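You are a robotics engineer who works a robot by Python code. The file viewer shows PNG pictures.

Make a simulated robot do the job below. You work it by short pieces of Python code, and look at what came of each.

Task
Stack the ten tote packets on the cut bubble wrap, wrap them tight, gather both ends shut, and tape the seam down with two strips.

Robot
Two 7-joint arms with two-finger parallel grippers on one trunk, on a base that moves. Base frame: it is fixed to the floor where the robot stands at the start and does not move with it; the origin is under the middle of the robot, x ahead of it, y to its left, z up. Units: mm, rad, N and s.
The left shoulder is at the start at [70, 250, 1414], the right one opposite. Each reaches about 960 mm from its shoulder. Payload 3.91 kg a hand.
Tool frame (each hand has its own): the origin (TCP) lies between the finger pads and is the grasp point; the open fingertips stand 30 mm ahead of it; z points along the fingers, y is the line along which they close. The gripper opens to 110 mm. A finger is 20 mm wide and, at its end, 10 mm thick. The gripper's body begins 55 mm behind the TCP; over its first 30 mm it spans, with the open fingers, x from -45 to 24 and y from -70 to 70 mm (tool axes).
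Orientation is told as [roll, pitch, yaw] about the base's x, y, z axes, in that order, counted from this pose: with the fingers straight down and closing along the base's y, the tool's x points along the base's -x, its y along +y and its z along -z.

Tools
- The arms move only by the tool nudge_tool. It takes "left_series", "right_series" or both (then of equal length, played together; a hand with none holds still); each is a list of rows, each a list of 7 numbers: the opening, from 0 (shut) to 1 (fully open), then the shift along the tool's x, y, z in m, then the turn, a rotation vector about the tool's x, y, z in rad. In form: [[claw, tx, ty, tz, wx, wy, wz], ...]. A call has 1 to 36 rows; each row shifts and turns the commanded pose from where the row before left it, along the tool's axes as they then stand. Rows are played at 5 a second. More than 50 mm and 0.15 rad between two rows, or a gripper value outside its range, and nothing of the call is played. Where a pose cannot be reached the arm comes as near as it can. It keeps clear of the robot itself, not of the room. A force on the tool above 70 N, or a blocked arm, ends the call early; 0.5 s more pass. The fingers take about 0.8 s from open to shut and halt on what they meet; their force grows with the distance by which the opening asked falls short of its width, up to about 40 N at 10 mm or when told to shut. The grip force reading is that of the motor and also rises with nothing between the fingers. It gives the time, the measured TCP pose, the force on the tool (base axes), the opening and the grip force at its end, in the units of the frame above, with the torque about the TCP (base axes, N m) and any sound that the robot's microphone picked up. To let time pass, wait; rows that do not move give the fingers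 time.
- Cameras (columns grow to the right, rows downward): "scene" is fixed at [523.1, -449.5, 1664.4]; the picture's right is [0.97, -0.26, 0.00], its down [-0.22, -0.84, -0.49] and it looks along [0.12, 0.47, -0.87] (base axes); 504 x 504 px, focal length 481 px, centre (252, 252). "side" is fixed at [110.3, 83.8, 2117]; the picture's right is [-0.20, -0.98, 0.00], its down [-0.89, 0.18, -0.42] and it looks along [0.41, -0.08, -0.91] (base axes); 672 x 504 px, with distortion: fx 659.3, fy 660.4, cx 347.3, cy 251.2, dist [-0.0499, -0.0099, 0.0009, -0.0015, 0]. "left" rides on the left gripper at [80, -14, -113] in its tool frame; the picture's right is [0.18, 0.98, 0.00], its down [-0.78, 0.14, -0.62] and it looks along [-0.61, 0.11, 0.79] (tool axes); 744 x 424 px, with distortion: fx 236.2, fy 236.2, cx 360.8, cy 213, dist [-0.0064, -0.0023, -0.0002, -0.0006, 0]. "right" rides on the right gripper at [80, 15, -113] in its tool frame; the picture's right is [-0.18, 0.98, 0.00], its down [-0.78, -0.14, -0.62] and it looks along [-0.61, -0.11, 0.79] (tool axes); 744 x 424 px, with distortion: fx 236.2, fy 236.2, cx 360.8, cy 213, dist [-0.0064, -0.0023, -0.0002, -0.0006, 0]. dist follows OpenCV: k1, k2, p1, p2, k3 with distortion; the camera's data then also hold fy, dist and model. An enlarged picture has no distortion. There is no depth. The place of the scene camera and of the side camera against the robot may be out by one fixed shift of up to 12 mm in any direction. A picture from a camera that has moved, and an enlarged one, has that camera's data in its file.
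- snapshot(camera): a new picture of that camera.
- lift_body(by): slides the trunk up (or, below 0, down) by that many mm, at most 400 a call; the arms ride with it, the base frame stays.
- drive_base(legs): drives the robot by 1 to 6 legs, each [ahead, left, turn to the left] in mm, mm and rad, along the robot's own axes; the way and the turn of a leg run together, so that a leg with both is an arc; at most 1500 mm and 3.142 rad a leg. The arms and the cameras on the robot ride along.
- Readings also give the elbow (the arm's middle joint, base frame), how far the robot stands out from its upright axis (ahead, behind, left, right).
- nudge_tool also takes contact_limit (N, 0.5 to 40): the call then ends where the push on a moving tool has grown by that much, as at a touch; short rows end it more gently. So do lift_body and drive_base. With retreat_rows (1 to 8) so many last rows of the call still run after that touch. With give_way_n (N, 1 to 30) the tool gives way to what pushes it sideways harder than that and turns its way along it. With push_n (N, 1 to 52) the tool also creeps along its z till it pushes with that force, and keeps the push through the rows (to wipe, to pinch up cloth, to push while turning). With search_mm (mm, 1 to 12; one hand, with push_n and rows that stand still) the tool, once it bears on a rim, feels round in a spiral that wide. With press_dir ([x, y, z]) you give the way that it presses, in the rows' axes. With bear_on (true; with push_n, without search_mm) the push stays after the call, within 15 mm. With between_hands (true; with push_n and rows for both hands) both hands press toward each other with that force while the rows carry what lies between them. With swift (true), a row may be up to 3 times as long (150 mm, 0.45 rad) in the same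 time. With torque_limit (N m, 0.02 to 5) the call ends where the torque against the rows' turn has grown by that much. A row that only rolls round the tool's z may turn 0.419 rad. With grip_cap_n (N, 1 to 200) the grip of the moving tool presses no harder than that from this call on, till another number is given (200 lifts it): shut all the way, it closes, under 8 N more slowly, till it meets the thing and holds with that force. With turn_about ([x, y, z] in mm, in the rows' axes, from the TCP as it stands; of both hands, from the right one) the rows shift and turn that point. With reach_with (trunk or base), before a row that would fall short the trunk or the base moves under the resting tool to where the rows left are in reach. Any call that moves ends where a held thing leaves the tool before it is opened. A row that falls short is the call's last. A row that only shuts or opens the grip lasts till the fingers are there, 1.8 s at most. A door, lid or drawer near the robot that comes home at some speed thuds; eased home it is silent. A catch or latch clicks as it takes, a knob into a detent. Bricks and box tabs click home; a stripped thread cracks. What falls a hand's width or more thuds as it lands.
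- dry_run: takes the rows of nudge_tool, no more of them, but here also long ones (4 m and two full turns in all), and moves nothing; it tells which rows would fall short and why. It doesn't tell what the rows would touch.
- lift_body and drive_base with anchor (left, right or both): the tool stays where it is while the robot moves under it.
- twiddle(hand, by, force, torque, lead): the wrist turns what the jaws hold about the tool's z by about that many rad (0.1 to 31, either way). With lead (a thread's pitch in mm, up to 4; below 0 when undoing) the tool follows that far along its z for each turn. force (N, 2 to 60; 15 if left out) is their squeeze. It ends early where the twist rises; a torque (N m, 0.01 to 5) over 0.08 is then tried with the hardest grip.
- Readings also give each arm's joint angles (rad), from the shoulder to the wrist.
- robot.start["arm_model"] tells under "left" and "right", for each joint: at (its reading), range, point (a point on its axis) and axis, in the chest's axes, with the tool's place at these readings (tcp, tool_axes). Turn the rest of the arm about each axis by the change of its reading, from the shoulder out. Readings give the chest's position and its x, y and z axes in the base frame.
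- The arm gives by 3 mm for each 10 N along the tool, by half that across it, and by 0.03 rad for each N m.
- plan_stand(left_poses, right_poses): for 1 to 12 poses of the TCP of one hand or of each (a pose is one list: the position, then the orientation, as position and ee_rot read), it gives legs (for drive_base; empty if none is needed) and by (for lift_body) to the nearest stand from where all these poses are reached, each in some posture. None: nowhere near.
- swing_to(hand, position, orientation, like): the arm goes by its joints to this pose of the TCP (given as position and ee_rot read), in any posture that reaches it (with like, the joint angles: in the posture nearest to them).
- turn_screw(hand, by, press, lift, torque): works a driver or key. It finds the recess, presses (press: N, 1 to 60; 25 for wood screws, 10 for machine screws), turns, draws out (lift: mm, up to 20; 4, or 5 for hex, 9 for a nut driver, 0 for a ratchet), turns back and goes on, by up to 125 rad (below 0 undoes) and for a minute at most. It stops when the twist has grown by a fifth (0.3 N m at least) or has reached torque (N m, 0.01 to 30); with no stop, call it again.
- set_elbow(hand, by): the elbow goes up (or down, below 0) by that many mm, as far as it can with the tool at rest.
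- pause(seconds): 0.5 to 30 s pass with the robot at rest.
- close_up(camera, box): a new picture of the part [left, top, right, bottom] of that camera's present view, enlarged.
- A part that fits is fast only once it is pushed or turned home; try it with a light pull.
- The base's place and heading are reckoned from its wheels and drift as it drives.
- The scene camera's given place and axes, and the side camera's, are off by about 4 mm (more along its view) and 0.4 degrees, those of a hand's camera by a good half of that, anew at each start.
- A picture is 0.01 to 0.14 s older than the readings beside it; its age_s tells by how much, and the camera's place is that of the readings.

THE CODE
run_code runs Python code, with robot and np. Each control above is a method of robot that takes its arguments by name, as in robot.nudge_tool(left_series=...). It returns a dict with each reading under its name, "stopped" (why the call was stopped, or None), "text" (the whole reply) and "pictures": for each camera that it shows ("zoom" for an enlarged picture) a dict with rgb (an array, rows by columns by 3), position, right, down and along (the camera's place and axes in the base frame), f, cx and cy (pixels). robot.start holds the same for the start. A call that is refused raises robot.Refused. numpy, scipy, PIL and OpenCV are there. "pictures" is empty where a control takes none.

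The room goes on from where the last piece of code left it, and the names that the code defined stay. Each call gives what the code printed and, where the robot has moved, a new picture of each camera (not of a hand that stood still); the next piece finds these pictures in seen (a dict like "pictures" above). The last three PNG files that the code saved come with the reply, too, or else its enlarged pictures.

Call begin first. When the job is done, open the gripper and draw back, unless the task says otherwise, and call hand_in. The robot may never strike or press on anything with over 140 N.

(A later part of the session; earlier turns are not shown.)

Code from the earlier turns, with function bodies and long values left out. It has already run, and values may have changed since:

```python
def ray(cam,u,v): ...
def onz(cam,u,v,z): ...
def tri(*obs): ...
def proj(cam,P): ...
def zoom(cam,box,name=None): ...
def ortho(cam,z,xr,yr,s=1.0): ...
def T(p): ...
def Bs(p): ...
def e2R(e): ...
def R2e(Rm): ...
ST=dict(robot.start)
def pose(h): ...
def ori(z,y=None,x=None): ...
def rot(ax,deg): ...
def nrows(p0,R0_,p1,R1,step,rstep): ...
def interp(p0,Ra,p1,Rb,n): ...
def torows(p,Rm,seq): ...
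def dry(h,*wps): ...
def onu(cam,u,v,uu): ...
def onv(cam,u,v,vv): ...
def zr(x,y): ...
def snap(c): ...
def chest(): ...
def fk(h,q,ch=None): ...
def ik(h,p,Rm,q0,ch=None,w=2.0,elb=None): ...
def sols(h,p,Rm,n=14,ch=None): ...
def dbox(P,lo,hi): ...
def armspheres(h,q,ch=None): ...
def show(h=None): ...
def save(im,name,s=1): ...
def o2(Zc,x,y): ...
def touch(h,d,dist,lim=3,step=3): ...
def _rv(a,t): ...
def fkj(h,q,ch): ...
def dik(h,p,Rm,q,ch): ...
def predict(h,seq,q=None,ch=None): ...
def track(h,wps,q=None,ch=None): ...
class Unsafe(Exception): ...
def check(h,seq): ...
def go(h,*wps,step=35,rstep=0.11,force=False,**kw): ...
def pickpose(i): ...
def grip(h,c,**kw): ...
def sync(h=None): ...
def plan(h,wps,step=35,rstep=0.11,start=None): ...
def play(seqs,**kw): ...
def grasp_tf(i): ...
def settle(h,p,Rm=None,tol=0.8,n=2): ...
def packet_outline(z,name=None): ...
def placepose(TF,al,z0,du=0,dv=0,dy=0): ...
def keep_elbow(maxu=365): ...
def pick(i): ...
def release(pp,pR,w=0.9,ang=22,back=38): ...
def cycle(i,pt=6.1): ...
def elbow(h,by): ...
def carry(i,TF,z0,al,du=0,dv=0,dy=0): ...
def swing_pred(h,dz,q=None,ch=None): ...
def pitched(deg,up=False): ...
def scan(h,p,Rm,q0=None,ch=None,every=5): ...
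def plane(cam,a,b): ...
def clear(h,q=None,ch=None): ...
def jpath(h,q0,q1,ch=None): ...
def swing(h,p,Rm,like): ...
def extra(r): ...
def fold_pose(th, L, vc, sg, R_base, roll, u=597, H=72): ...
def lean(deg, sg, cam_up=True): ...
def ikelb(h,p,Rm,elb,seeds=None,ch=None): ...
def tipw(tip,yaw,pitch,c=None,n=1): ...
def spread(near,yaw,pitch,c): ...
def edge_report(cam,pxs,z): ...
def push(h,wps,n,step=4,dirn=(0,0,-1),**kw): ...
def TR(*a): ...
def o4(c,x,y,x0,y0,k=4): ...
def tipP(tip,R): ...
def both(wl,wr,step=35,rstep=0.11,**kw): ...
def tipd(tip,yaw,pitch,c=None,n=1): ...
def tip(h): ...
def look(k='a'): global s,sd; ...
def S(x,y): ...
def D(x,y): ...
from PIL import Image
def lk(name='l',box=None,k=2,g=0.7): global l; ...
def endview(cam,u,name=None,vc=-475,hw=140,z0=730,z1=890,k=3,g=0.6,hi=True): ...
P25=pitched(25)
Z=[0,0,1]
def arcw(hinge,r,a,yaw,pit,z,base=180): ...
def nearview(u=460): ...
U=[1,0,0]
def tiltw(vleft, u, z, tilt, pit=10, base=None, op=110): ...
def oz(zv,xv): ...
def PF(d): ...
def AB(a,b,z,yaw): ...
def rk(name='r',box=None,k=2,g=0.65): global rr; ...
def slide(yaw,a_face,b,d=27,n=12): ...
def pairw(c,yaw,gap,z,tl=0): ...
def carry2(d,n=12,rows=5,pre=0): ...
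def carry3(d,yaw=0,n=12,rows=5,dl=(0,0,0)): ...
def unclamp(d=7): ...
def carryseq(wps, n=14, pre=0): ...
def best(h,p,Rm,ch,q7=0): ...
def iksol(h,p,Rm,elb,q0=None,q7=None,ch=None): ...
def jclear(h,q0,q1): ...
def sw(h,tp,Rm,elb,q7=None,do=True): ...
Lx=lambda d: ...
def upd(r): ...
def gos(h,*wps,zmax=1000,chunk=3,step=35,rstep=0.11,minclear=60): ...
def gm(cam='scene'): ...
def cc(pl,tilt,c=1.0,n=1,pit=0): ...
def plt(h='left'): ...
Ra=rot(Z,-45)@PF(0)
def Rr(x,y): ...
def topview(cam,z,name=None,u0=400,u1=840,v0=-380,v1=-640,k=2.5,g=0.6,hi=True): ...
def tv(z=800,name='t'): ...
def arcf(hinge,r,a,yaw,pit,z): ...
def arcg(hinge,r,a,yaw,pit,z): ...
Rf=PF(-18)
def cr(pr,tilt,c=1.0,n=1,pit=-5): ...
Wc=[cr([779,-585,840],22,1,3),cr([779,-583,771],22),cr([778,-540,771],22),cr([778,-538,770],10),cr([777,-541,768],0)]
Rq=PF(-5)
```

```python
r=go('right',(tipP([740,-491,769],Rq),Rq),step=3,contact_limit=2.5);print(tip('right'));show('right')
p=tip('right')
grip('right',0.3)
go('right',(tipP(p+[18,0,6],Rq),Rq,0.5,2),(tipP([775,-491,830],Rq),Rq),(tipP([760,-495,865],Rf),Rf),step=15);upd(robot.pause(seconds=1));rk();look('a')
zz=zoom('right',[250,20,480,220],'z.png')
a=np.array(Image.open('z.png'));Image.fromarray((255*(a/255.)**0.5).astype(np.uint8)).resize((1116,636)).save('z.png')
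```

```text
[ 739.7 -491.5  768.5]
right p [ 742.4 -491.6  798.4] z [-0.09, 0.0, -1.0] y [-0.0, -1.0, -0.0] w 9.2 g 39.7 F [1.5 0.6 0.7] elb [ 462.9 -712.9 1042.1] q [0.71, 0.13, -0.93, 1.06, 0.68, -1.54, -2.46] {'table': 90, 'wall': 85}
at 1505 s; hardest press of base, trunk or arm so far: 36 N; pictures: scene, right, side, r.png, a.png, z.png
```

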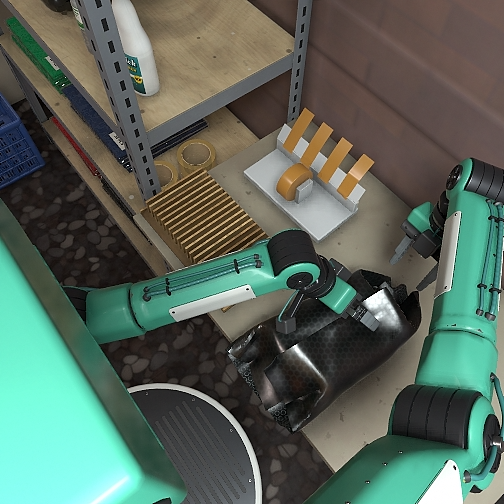

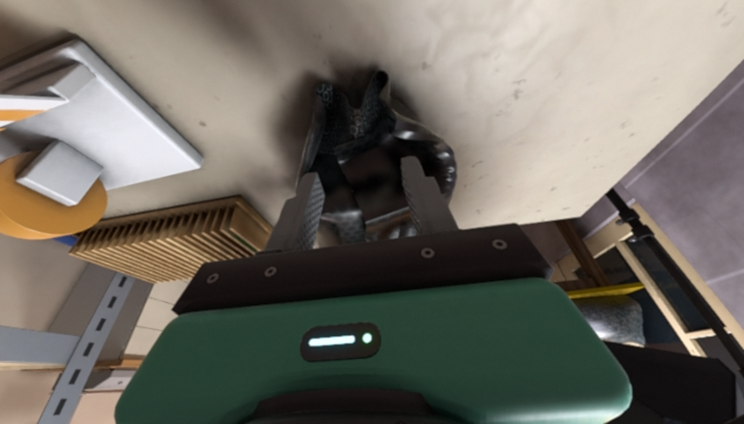

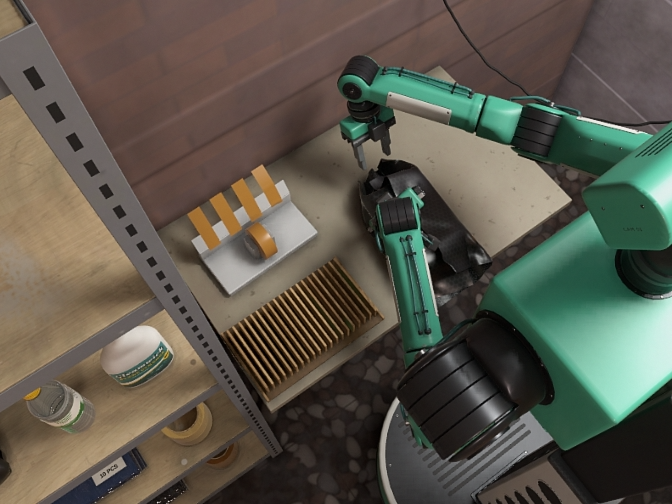

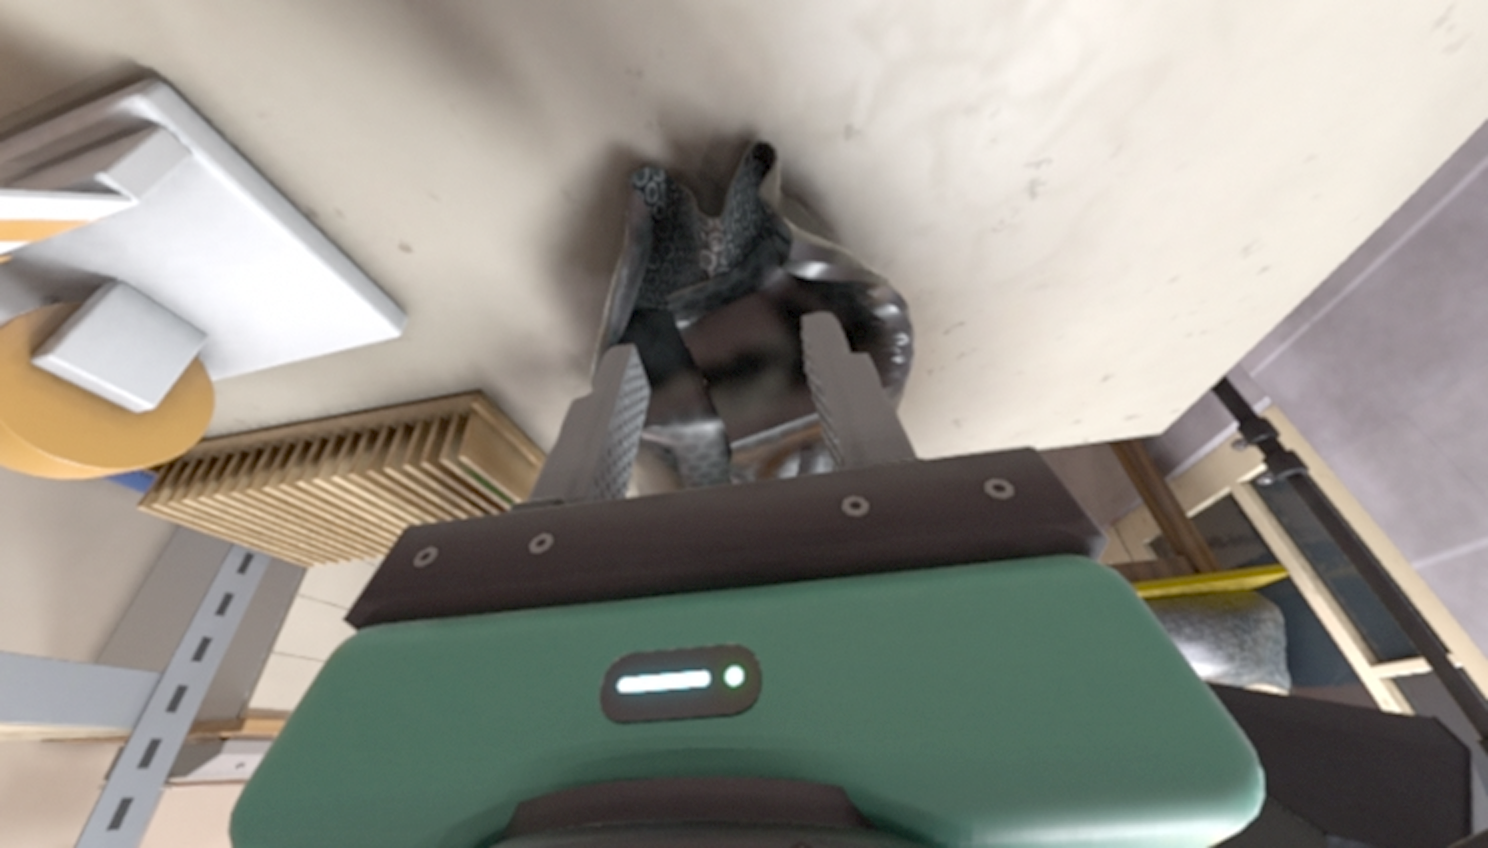

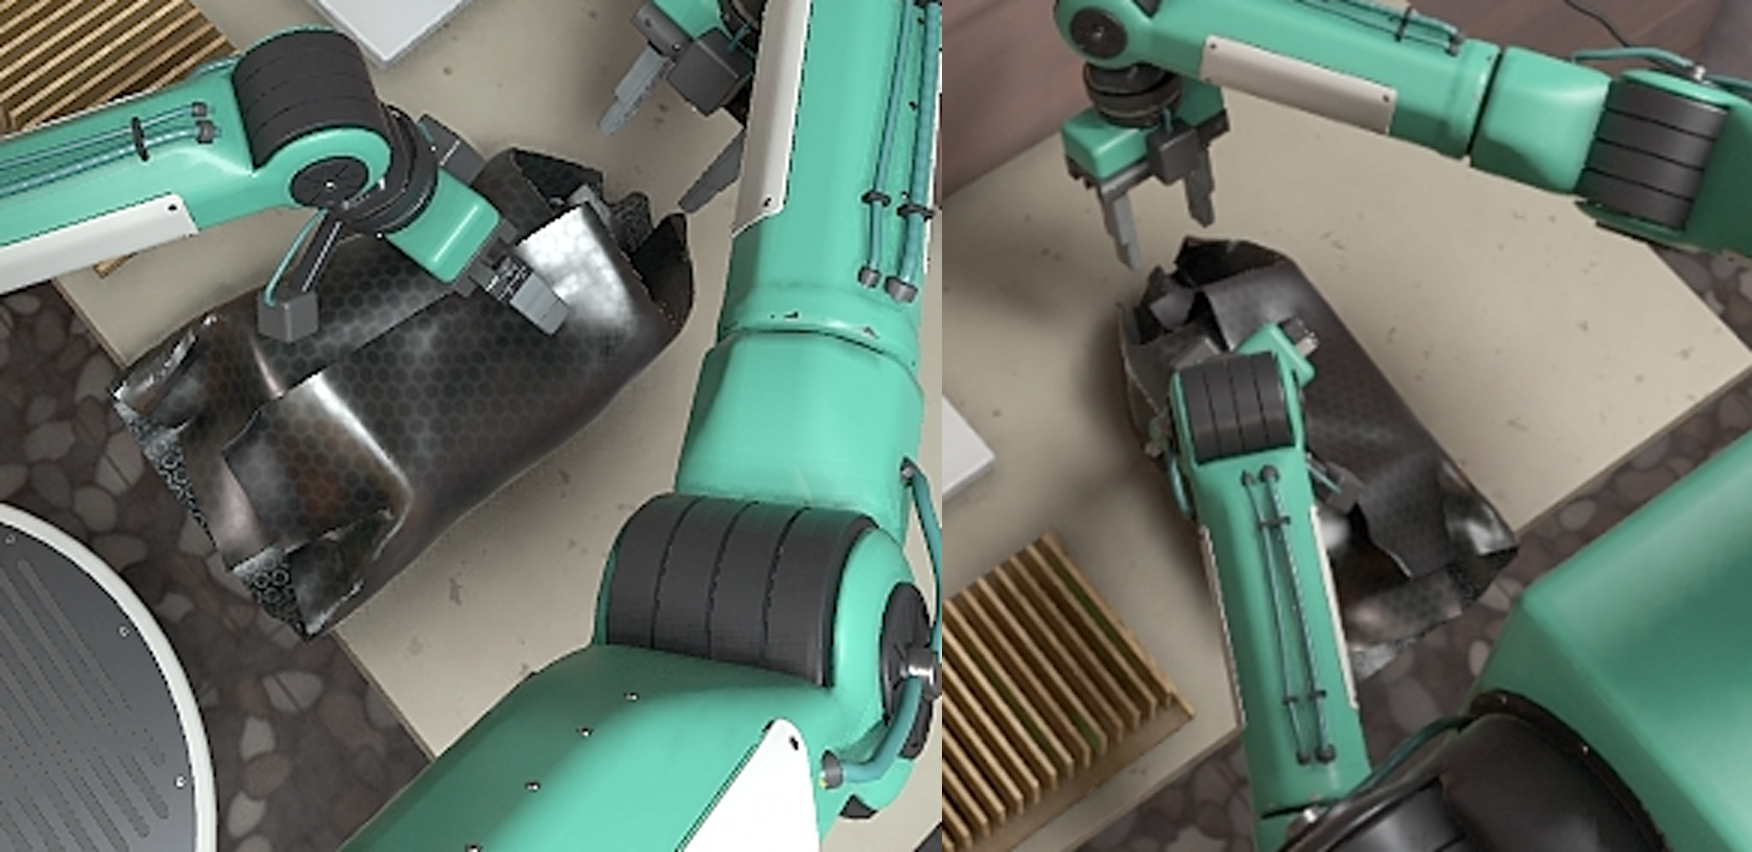

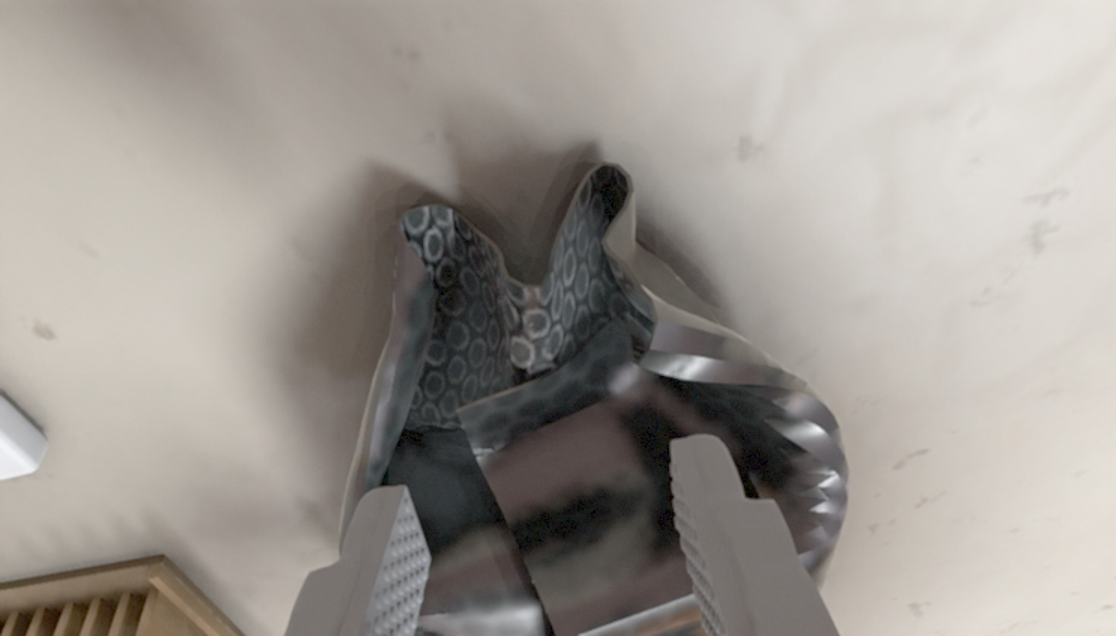

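```python
Rb=rot(Z,45)@pitched(15)
Wn=[(tipP([735,-580,880],Ra),Ra,0.4),(tipP([620,-640,885],lean(12,-1,False)),lean(12,-1,False)),(tipP([520,-610,880],Rb),Rb),(tipP([462,-500,865],P25),P25)]
q=track('right',Wn)
q=track('right',[(tipP([486,-495,785],P25),P25),(tipP([470,-410,778],pitched(10)),pitched(10)),(tipP([470,-575,778],pitched(10)),pitched(10))],q=q)
Wl=[cc([652,-420,801],22.7,pit=12),cc([652,-420,799],22.7,pit=0)]
track('left',Wl)
```

```text
[ 735. -580.  910.] err 0.0 [0.63, 0.3, -0.7, 1.47, 0.62, -1.79, -1.72] elb [ 434.  -785.9 1034.3] wr [ 735. -580. 1100.] {'wall': 45, 'cable': 102}
   [ 620.  -646.2  914.3] err 0.0 [0.23, 0.38, -0.32, 1.88, 0.67, -1.86, -1.08] elb [ 298.2 -822.5  977.5] wr [ 620.  -685.8 1100.2] {'cable': 83, 'lamp': 113}
   [ 514.5 -615.5  909. ] err 0.0 [-0.14, 0.2, -0.21, 2.23, 0.3, -1.8, -0.42] elb [ 156.3 -754.4  944.9] wr [ 479.8 -650.3 1092.5] {'lamp': 119}
   [ 449.3 -500.   892.2] err 0.0 [-0.5, -0.17, -0.49, 2.25, -0.49, -1.42, 0.26] elb [  22.  -601.1  982.9] wr [ 369.1 -500.1 1064.4] {}
   [ 473.3 -495.   812.2] err 0.0 [-0.44, -0.15, -0.42, 2.02, -0.44, -1.24, 0.32] elb [  41.5 -611.4  972. ] wr [ 393.1 -495.1  984.4] {'table': 94}
   [ 464.8 -410.   807.5] err 0.0 [-0.35, -0.34, -0.47, 1.85, -0.51, -1.5, 0.32] elb [  83.8 -536.2  978.4] wr [ 431.9 -410.1  994.7] {'table': 95}
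   [ 464.8 -575.   807.5] err 0.0 [-0.38, -0.13, -0.21, 2.07, -0.22, -1.54, 0.12] elb [  66.  -623.2  960.8] wr [ 431.9 -575.1  994.7] {'table': 95}
   [ 645.8 -459.4  849.3] err 0.0 [0.15, -0.15, -0.4, 1.63, 0.19, -1.46, 0.46] elb [ 272.2 -244.1  949.3] wr [ 606.2 -387.7 1020.8] {'table': 107}
   [ 652.  -459.2  847.9] err 0.0 [0.26, -0.17, -0.35, 1.5, 0.31, -1.64, 0.43] elb [ 312.5 -251.1  960.7] wr [ 652.  -385.9 1023.2] {'table': 109}
at 1505 s; hardest press of base, trunk or arm so far: 36 N; pictures: none, as the robot has not moved
```

```python
gos('right',*Wn[:2],step=30,rstep=0.14,chunk=4,zmax=1050)
go('left',*Wl,step=8,rstep=0.08);print(plt());show('left')
gos('right',*Wn[2:],step=30,rstep=0.14,chunk=4,zmax=1050);show();look('a');rk();tv(830)
```

```text
(array([ 651.5, -420.2,  799.7]), array([ 651.1, -521.4,  842. ]))
left p [ 651.3 -459.2  848.5] z [-0.0, -0.39, -0.92] y [0.0, 0.92, -0.39] w 109.7 g 0.4 F [-0.2 -0.4 -0.5] elb [ 312.3 -242.9  959.1] q [0.26, -0.14, -0.38, 1.51, 0.33, -1.63, 0.45] {'table': 112}
left p [ 651.6 -459.8  848.5] z [-0.0, -0.39, -0.92] y [0.0, 0.92, -0.39] w 109.7 g 0.3 F [-0.1 -0.4  1.3] elb [ 312.3 -242.9  959.1] q [0.26, -0.14, -0.38, 1.51, 0.33, -1.63, 0.45] {'table': 112}
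right p [ 450.9 -501.6  890.1] z [0.42, -0.0, -0.91] y [0.0, 1.0, -0.0] w 43.9 g 0.1 F [ 0.5  0.3 -0.5] elb [  45.5 -650.5  965.4] q [-0.42, -0.04, -0.56, 2.25, -0.44, -1.49, 0.4] {}
at 1517 s; hardest press of base, trunk or arm so far: 36 N; pictures: scene, right, left, side, a.png, r.png, t.png
```

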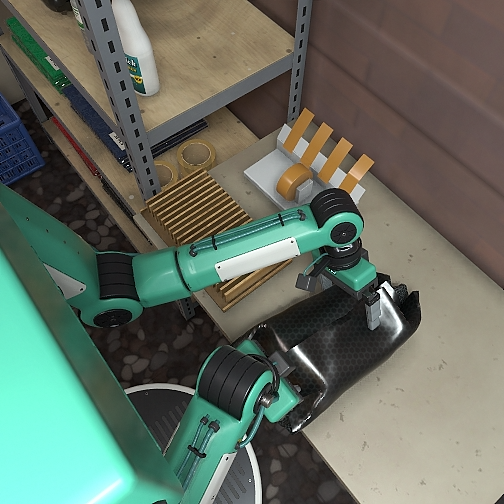

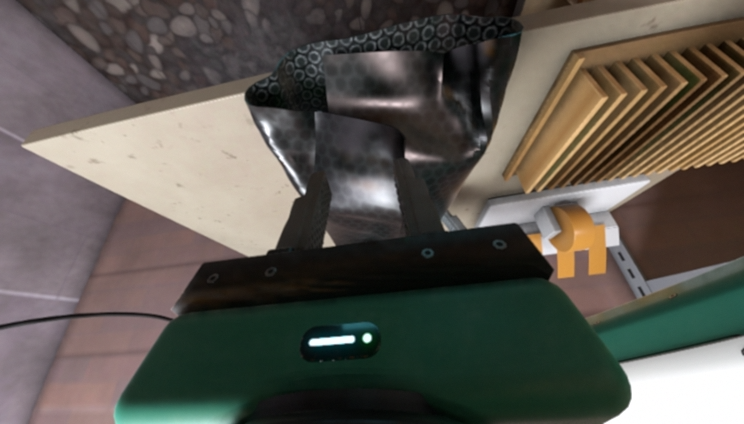

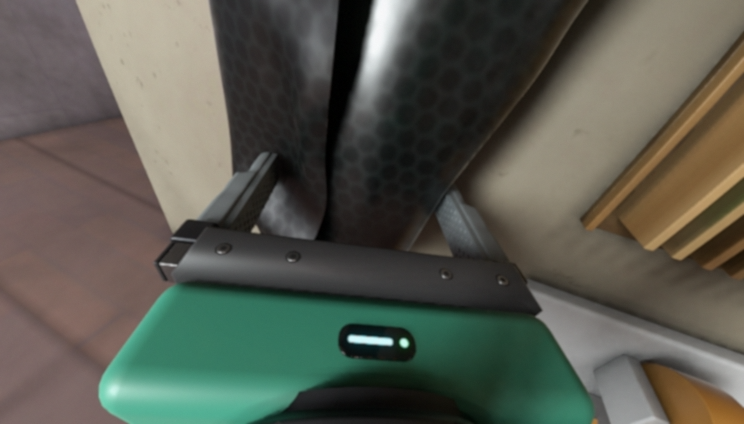

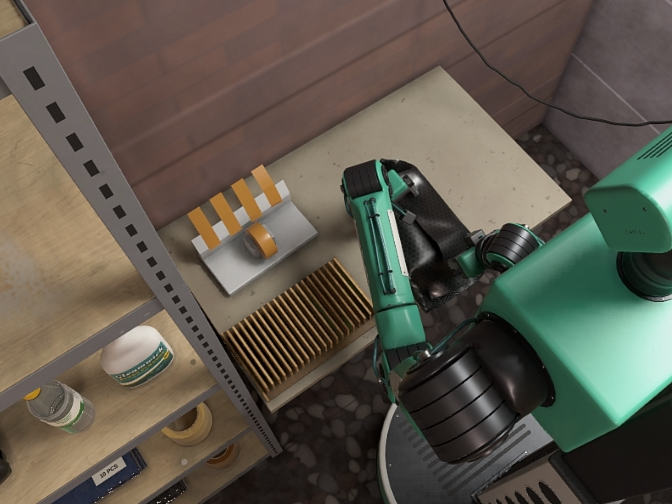

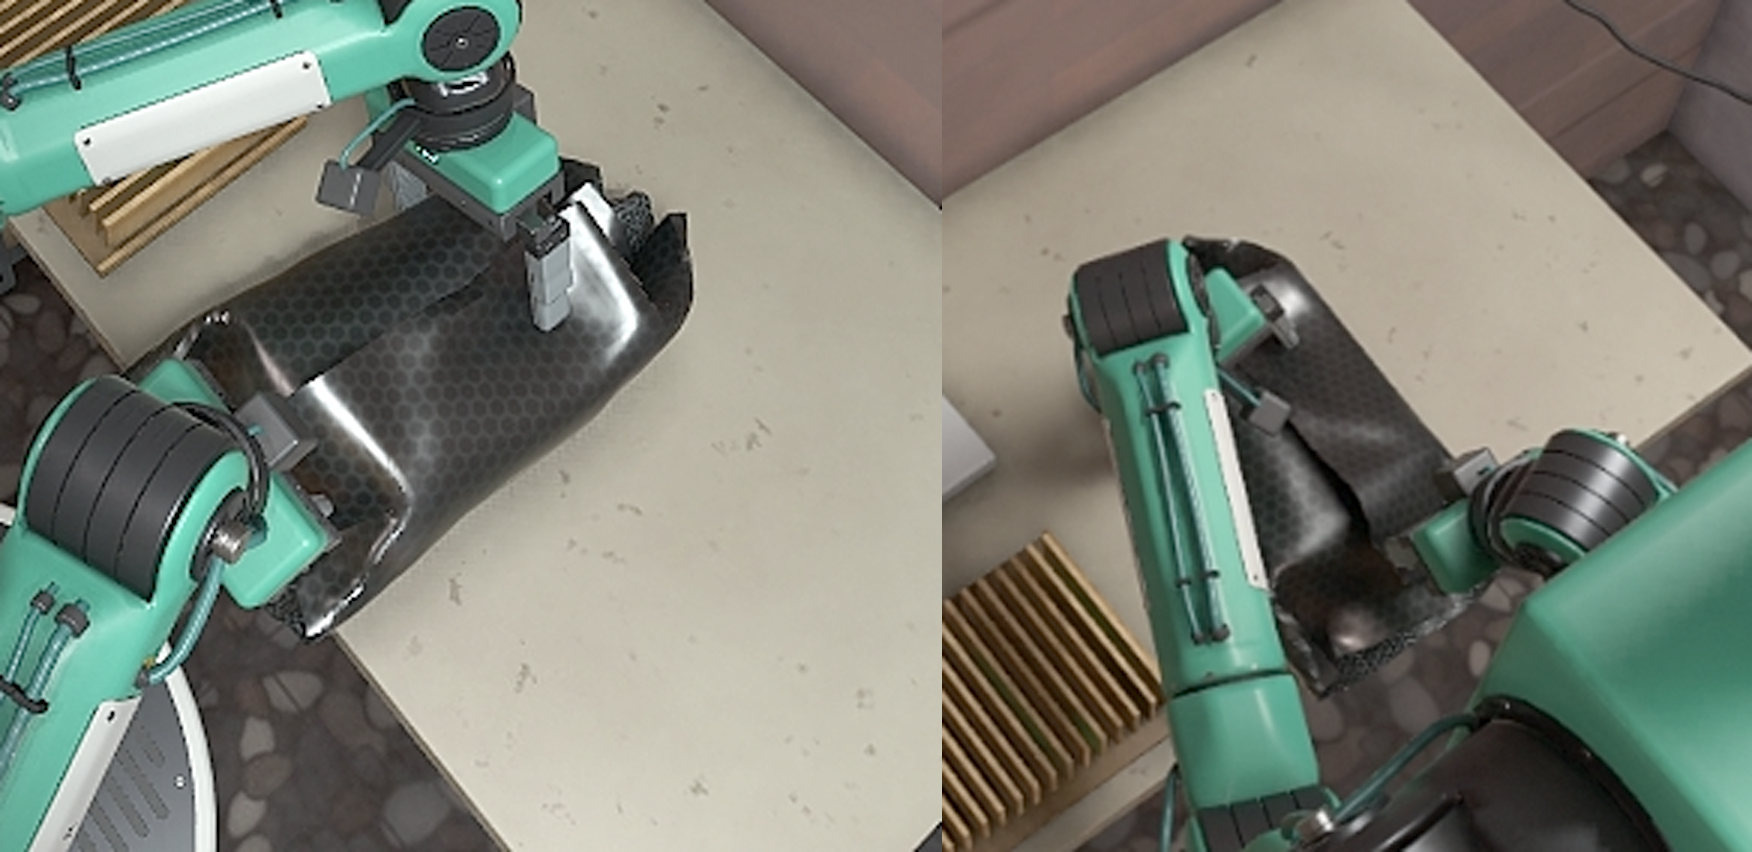

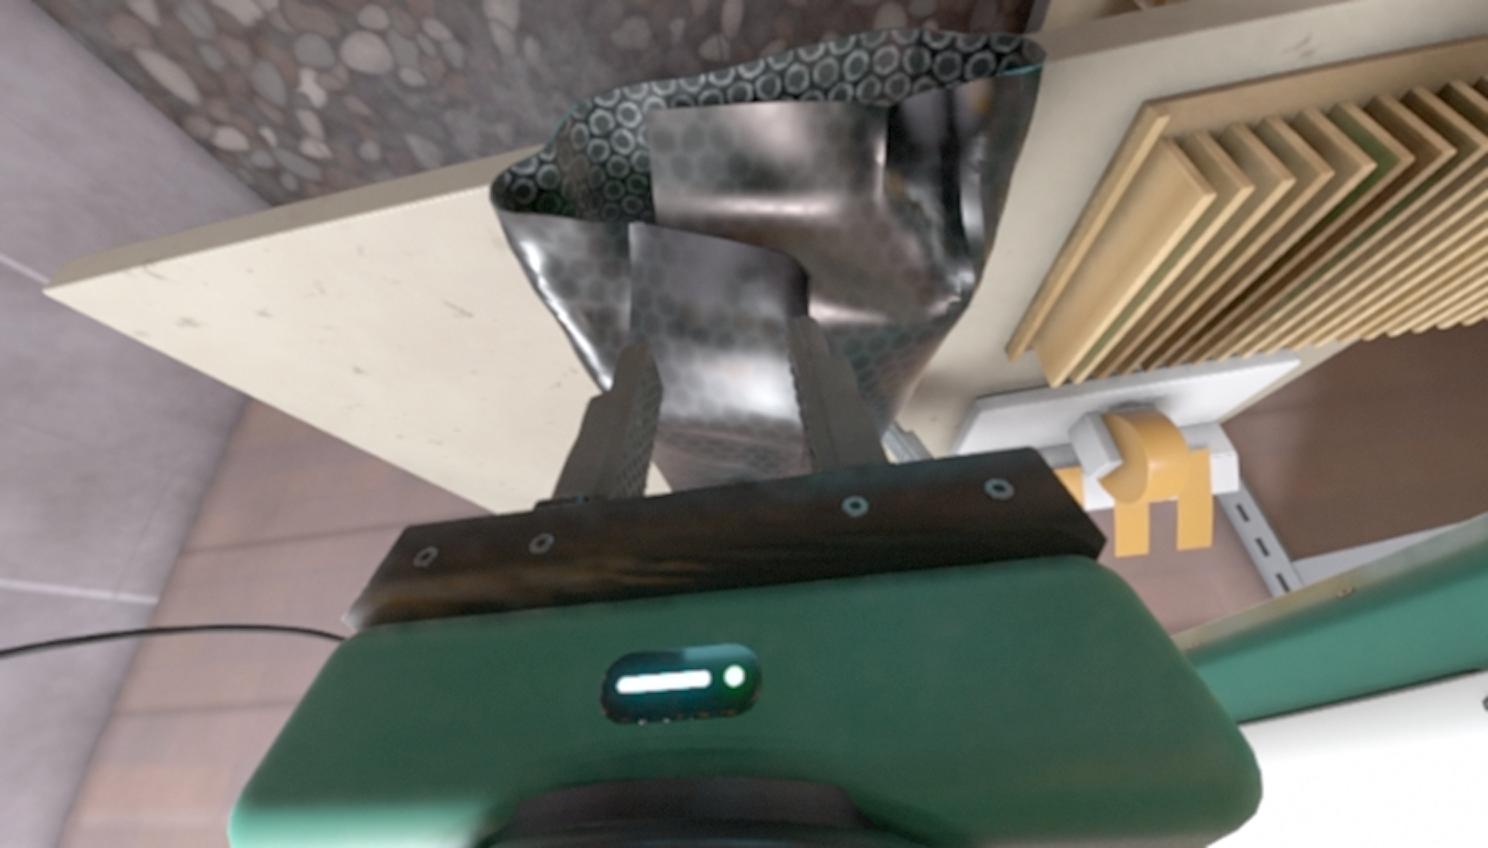

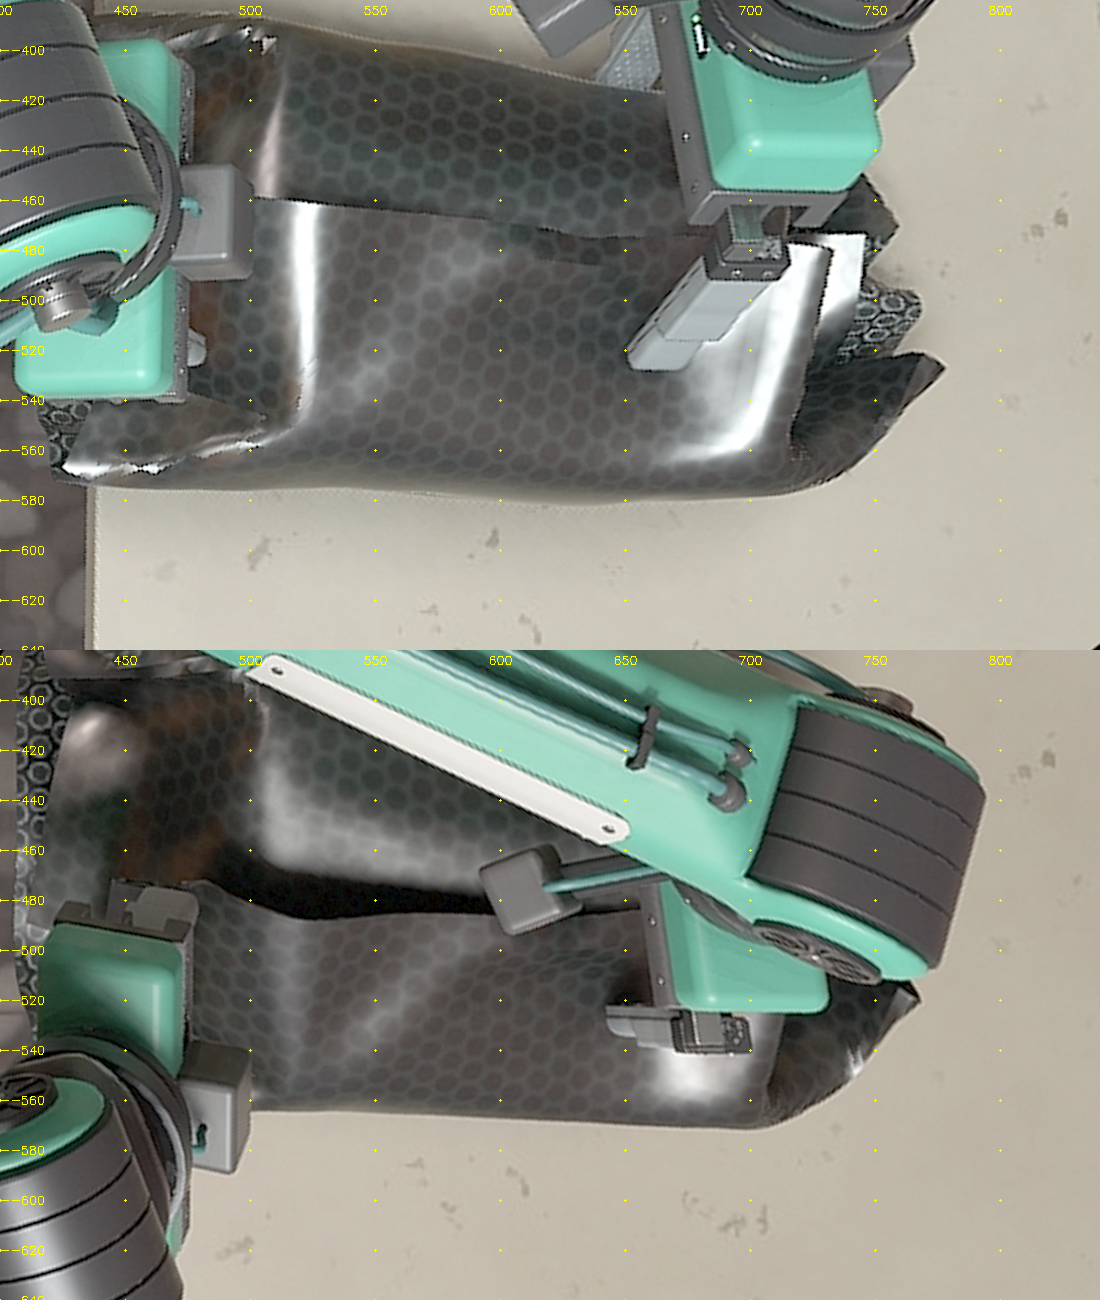

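```python
Wr=[(tipP([490,-590,875],Rb),Rb,0.8),tipd([560,-625,840],90,50,0.8),tipd([570,-605,790],90,45,0.8),tipd([570,-583,790],90,45,0.8)]
track('right',Wr)
Wl=[cc([630,-420,802],24,pit=3),cc([545,-418,803],24,pit=10)]
track('left',Wl)
gos('right',*Wr[:3],step=30,rstep=0.14,chunk=4,zmax=1050)
go('right',Wr[3],step=5,contact_limit=2);print(tip('right'))
r=go('left',*Wl,step=8,contact_limit=5);print(plt());show();look('a');tv(830)
```

```text
[ 484.5 -595.5  904. ] err 0.0 [-0.17, 0.32, -0.36, 2.27, 0.32, -1.73, -0.25] elb [ 146.2 -797.8  957. ] wr [ 449.8 -630.3 1087.5] {}
   [ 560.  -644.3  863. ] err 0.0 [-0.01, 0.54, -0.24, 1.83, 1.18, -1.43, -1.25] elb [ 207.7 -879.7  990.5] wr [ 560.  -766.4 1008.5] {'lamp': 59, 'cable': 82, 'table': 112}
   [ 570.  -626.2  811.2] err 0.0 [0.01, 0.46, -0.27, 1.66, 1.22, -1.35, -1.4] elb [ 212.4 -852.5  976.4] wr [ 570.  -760.6  945.5] {'lamp': 73, 'cable': 87, 'table': 48}
   [ 570.  -604.2  811.2] err 0.0 [0.01, 0.44, -0.3, 1.67, 1.18, -1.34, -1.37] elb [ 215.1 -841.8  971.5] wr [ 570.  -738.6  945.5] {'lamp': 98, 'cable': 108, 'table': 48}
   [ 628.4 -458.1  851.7] err 0.0 [0.19, -0.13, -0.39, 1.6, 0.31, -1.6, 0.46] elb [ 284.5 -238.   951.8] wr [ 618.5 -380.9 1025.1] {'table': 111}
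   [ 539.8 -456.2  852.4] err 0.0 [-0.07, -0.08, -0.49, 1.88, 0.18, -1.5, 0.52] elb [ 183.7 -219.5  939. ] wr [ 506.8 -380.1 1023.3] {'table': 111}
[ 570.  -581.5  790.2]
(array([ 543.2, -418.2,  804.7]), array([ 543.4, -518.5,  849. ]))
left p [ 538.2 -456.4  853.9] z [0.17, -0.4, -0.9] y [-0.0, 0.91, -0.4] w 109.7 g 0.1 F [ 1.1 -0.4 -0.3] elb [ 182.1 -218.2  934.1] q [-0.08, -0.08, -0.49, 1.89, 0.18, -1.51, 0.53] {'table': 113}
right p [ 569.9 -603.1  811.2] z [-0.0, 0.71, -0.71] y [-1.0, -0.0, 0.0] w 88.2 g 0.0 F [ 1.4 -0.1 -0.2] elb [ 212.4 -840.5  972.3] q [0.0, 0.43, -0.29, 1.68, 1.18, -1.35, -1.37] {'lamp': 99, 'cable': 109, 'table': 49}
at 1529 s; hardest press of base, trunk or arm so far: 36 N; pictures: scene, right, left, side, a.png, t.png
```

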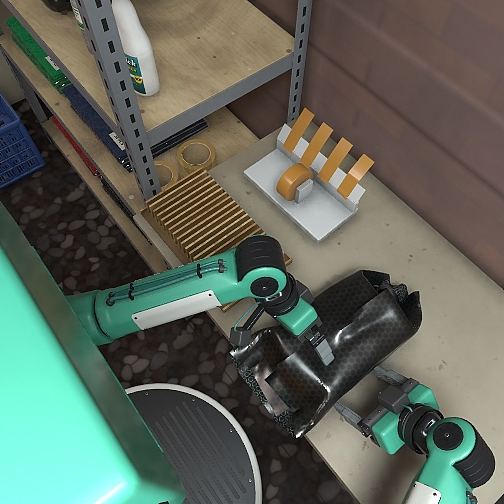

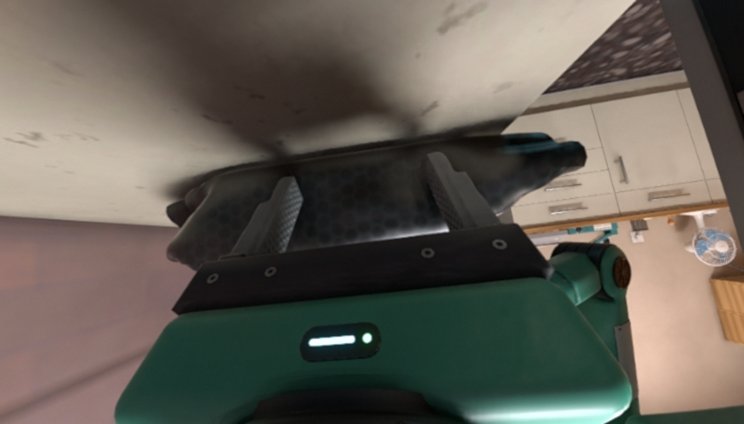

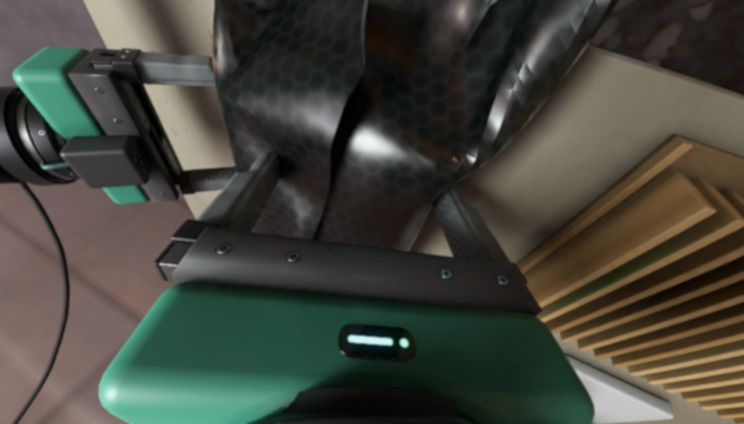

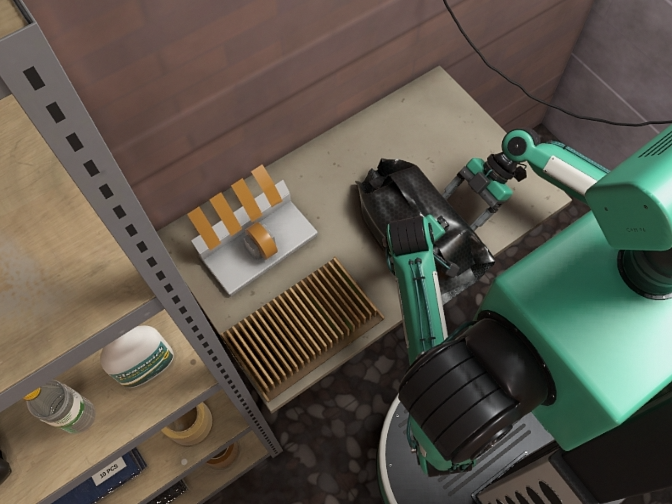

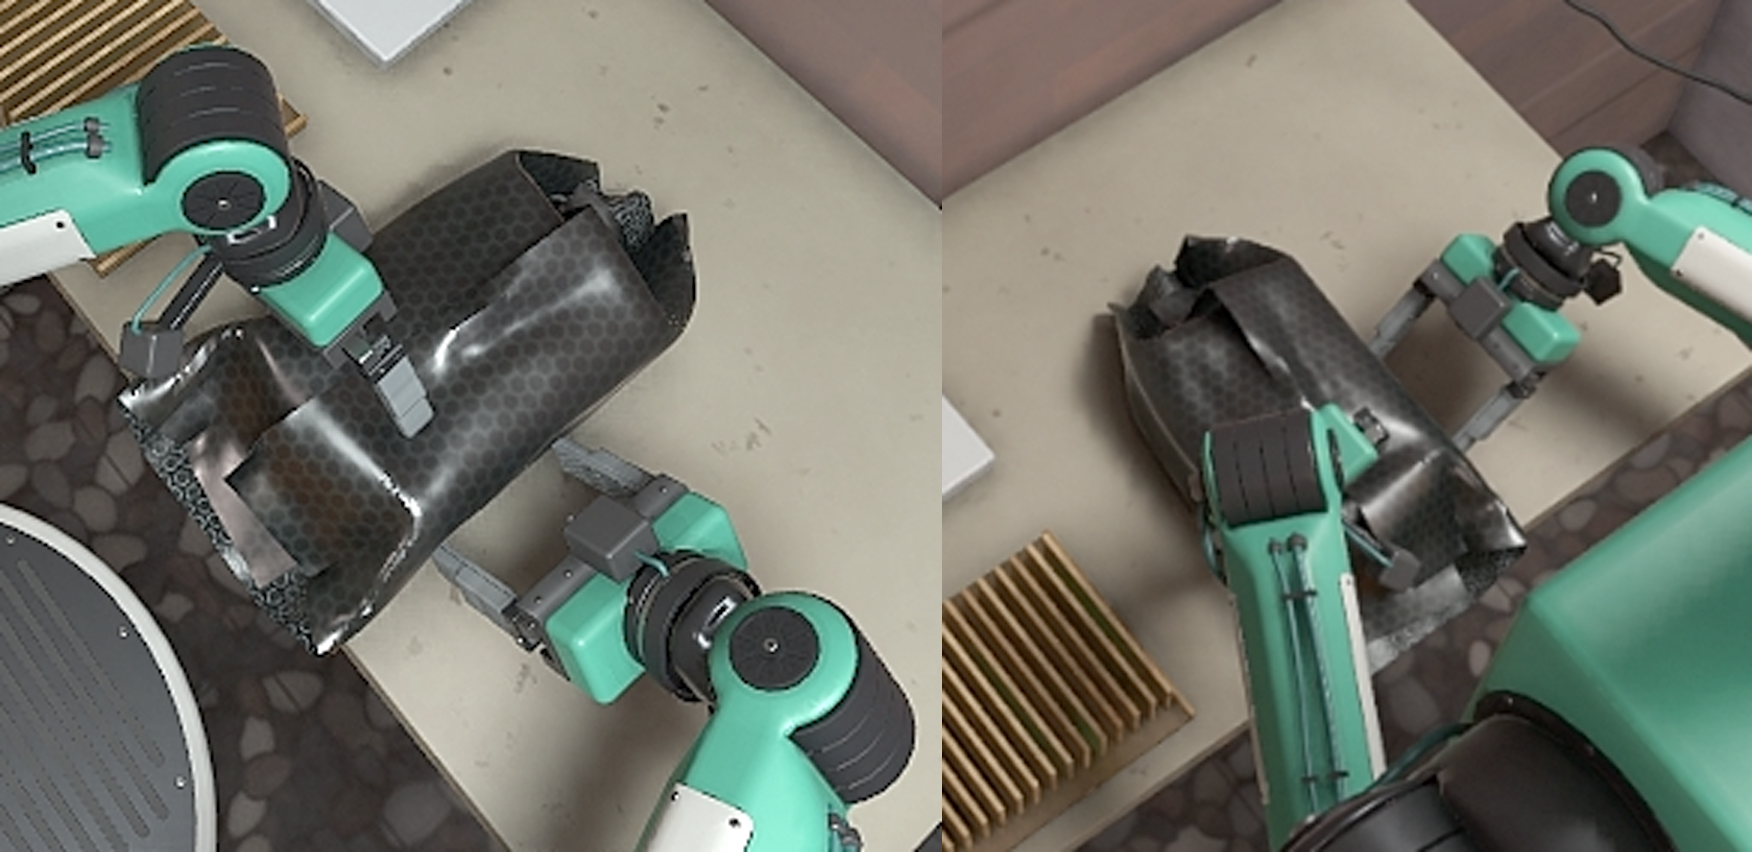

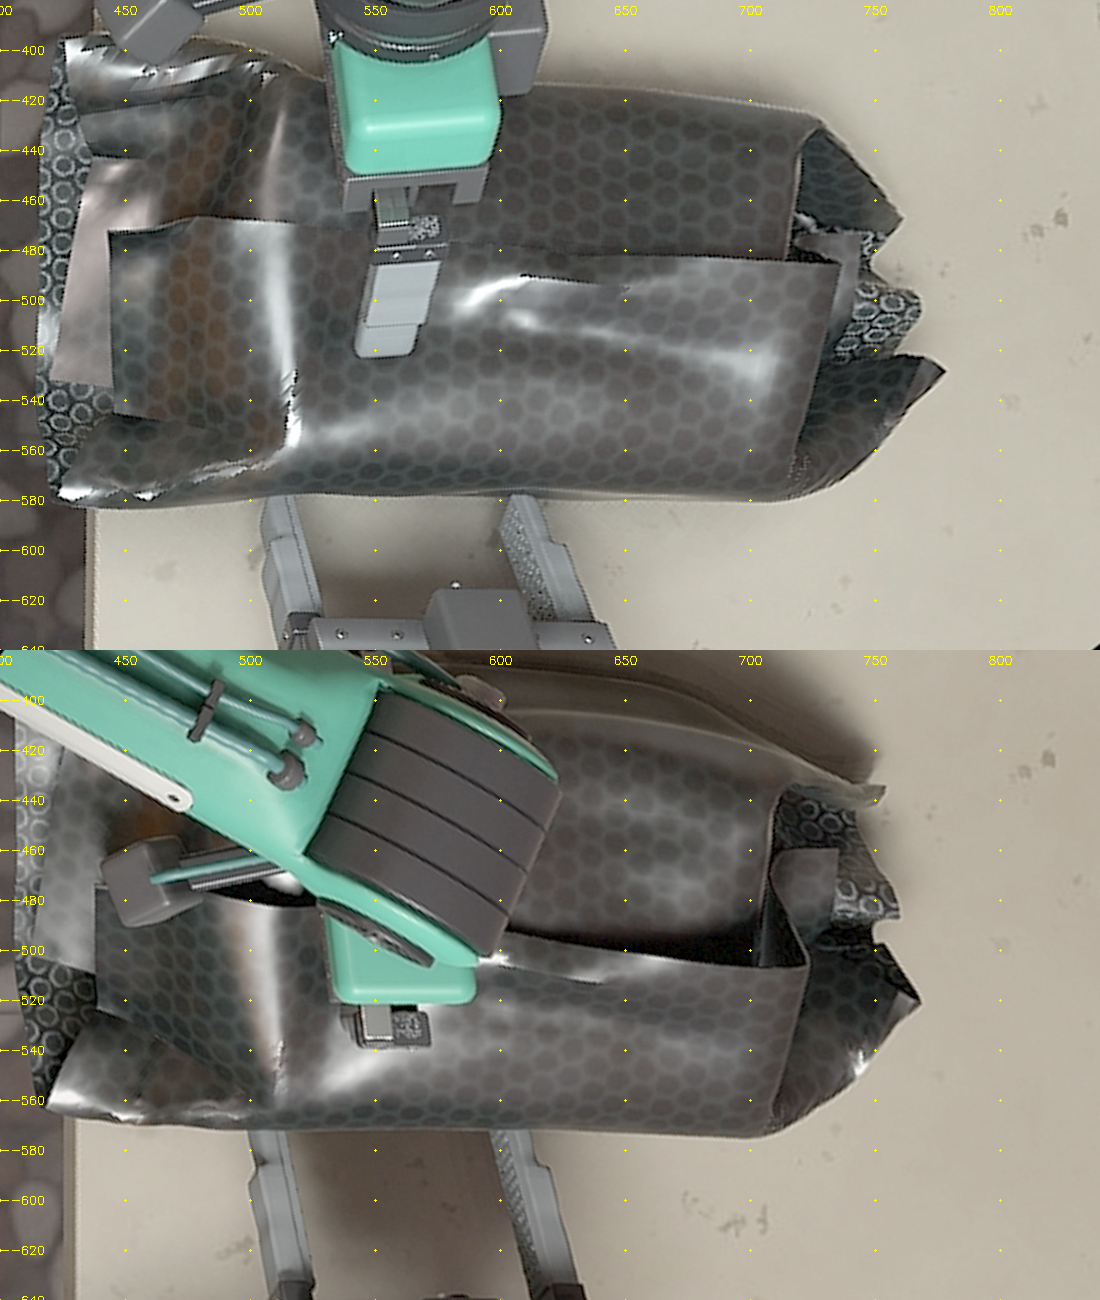

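```python
for vl,vr in ((-421,-579),(-423,-577),(-425,-575),(-427,-573)):
    both([cc([545,vl,803],24,pit=10)],[tipd([570,vr,790],90,45)],step=3)
    fl,fr=T(ST['left_force']),T(ST['right_force']);print(plt()[0],tip('right'),fl,fr)
    if fl[1]>2 or fr[1]<-2: break
look('a');lk()
```

```text
[ 543.4 -421.1  803.2] [ 568.6 -578.6  791.4] [-0.7  0.7 -0.4] [ 0.4 -0.5  0.2]
[ 544.6 -421.6  802.6] [ 570.7 -576.4  790.8] [-0.4  2.4  0.9] [ 0.1 -2.7 -0.3]
at 1532 s; hardest press of base, trunk or arm so far: 36 N; pictures: scene, right, left, side, a.png, l.png
```

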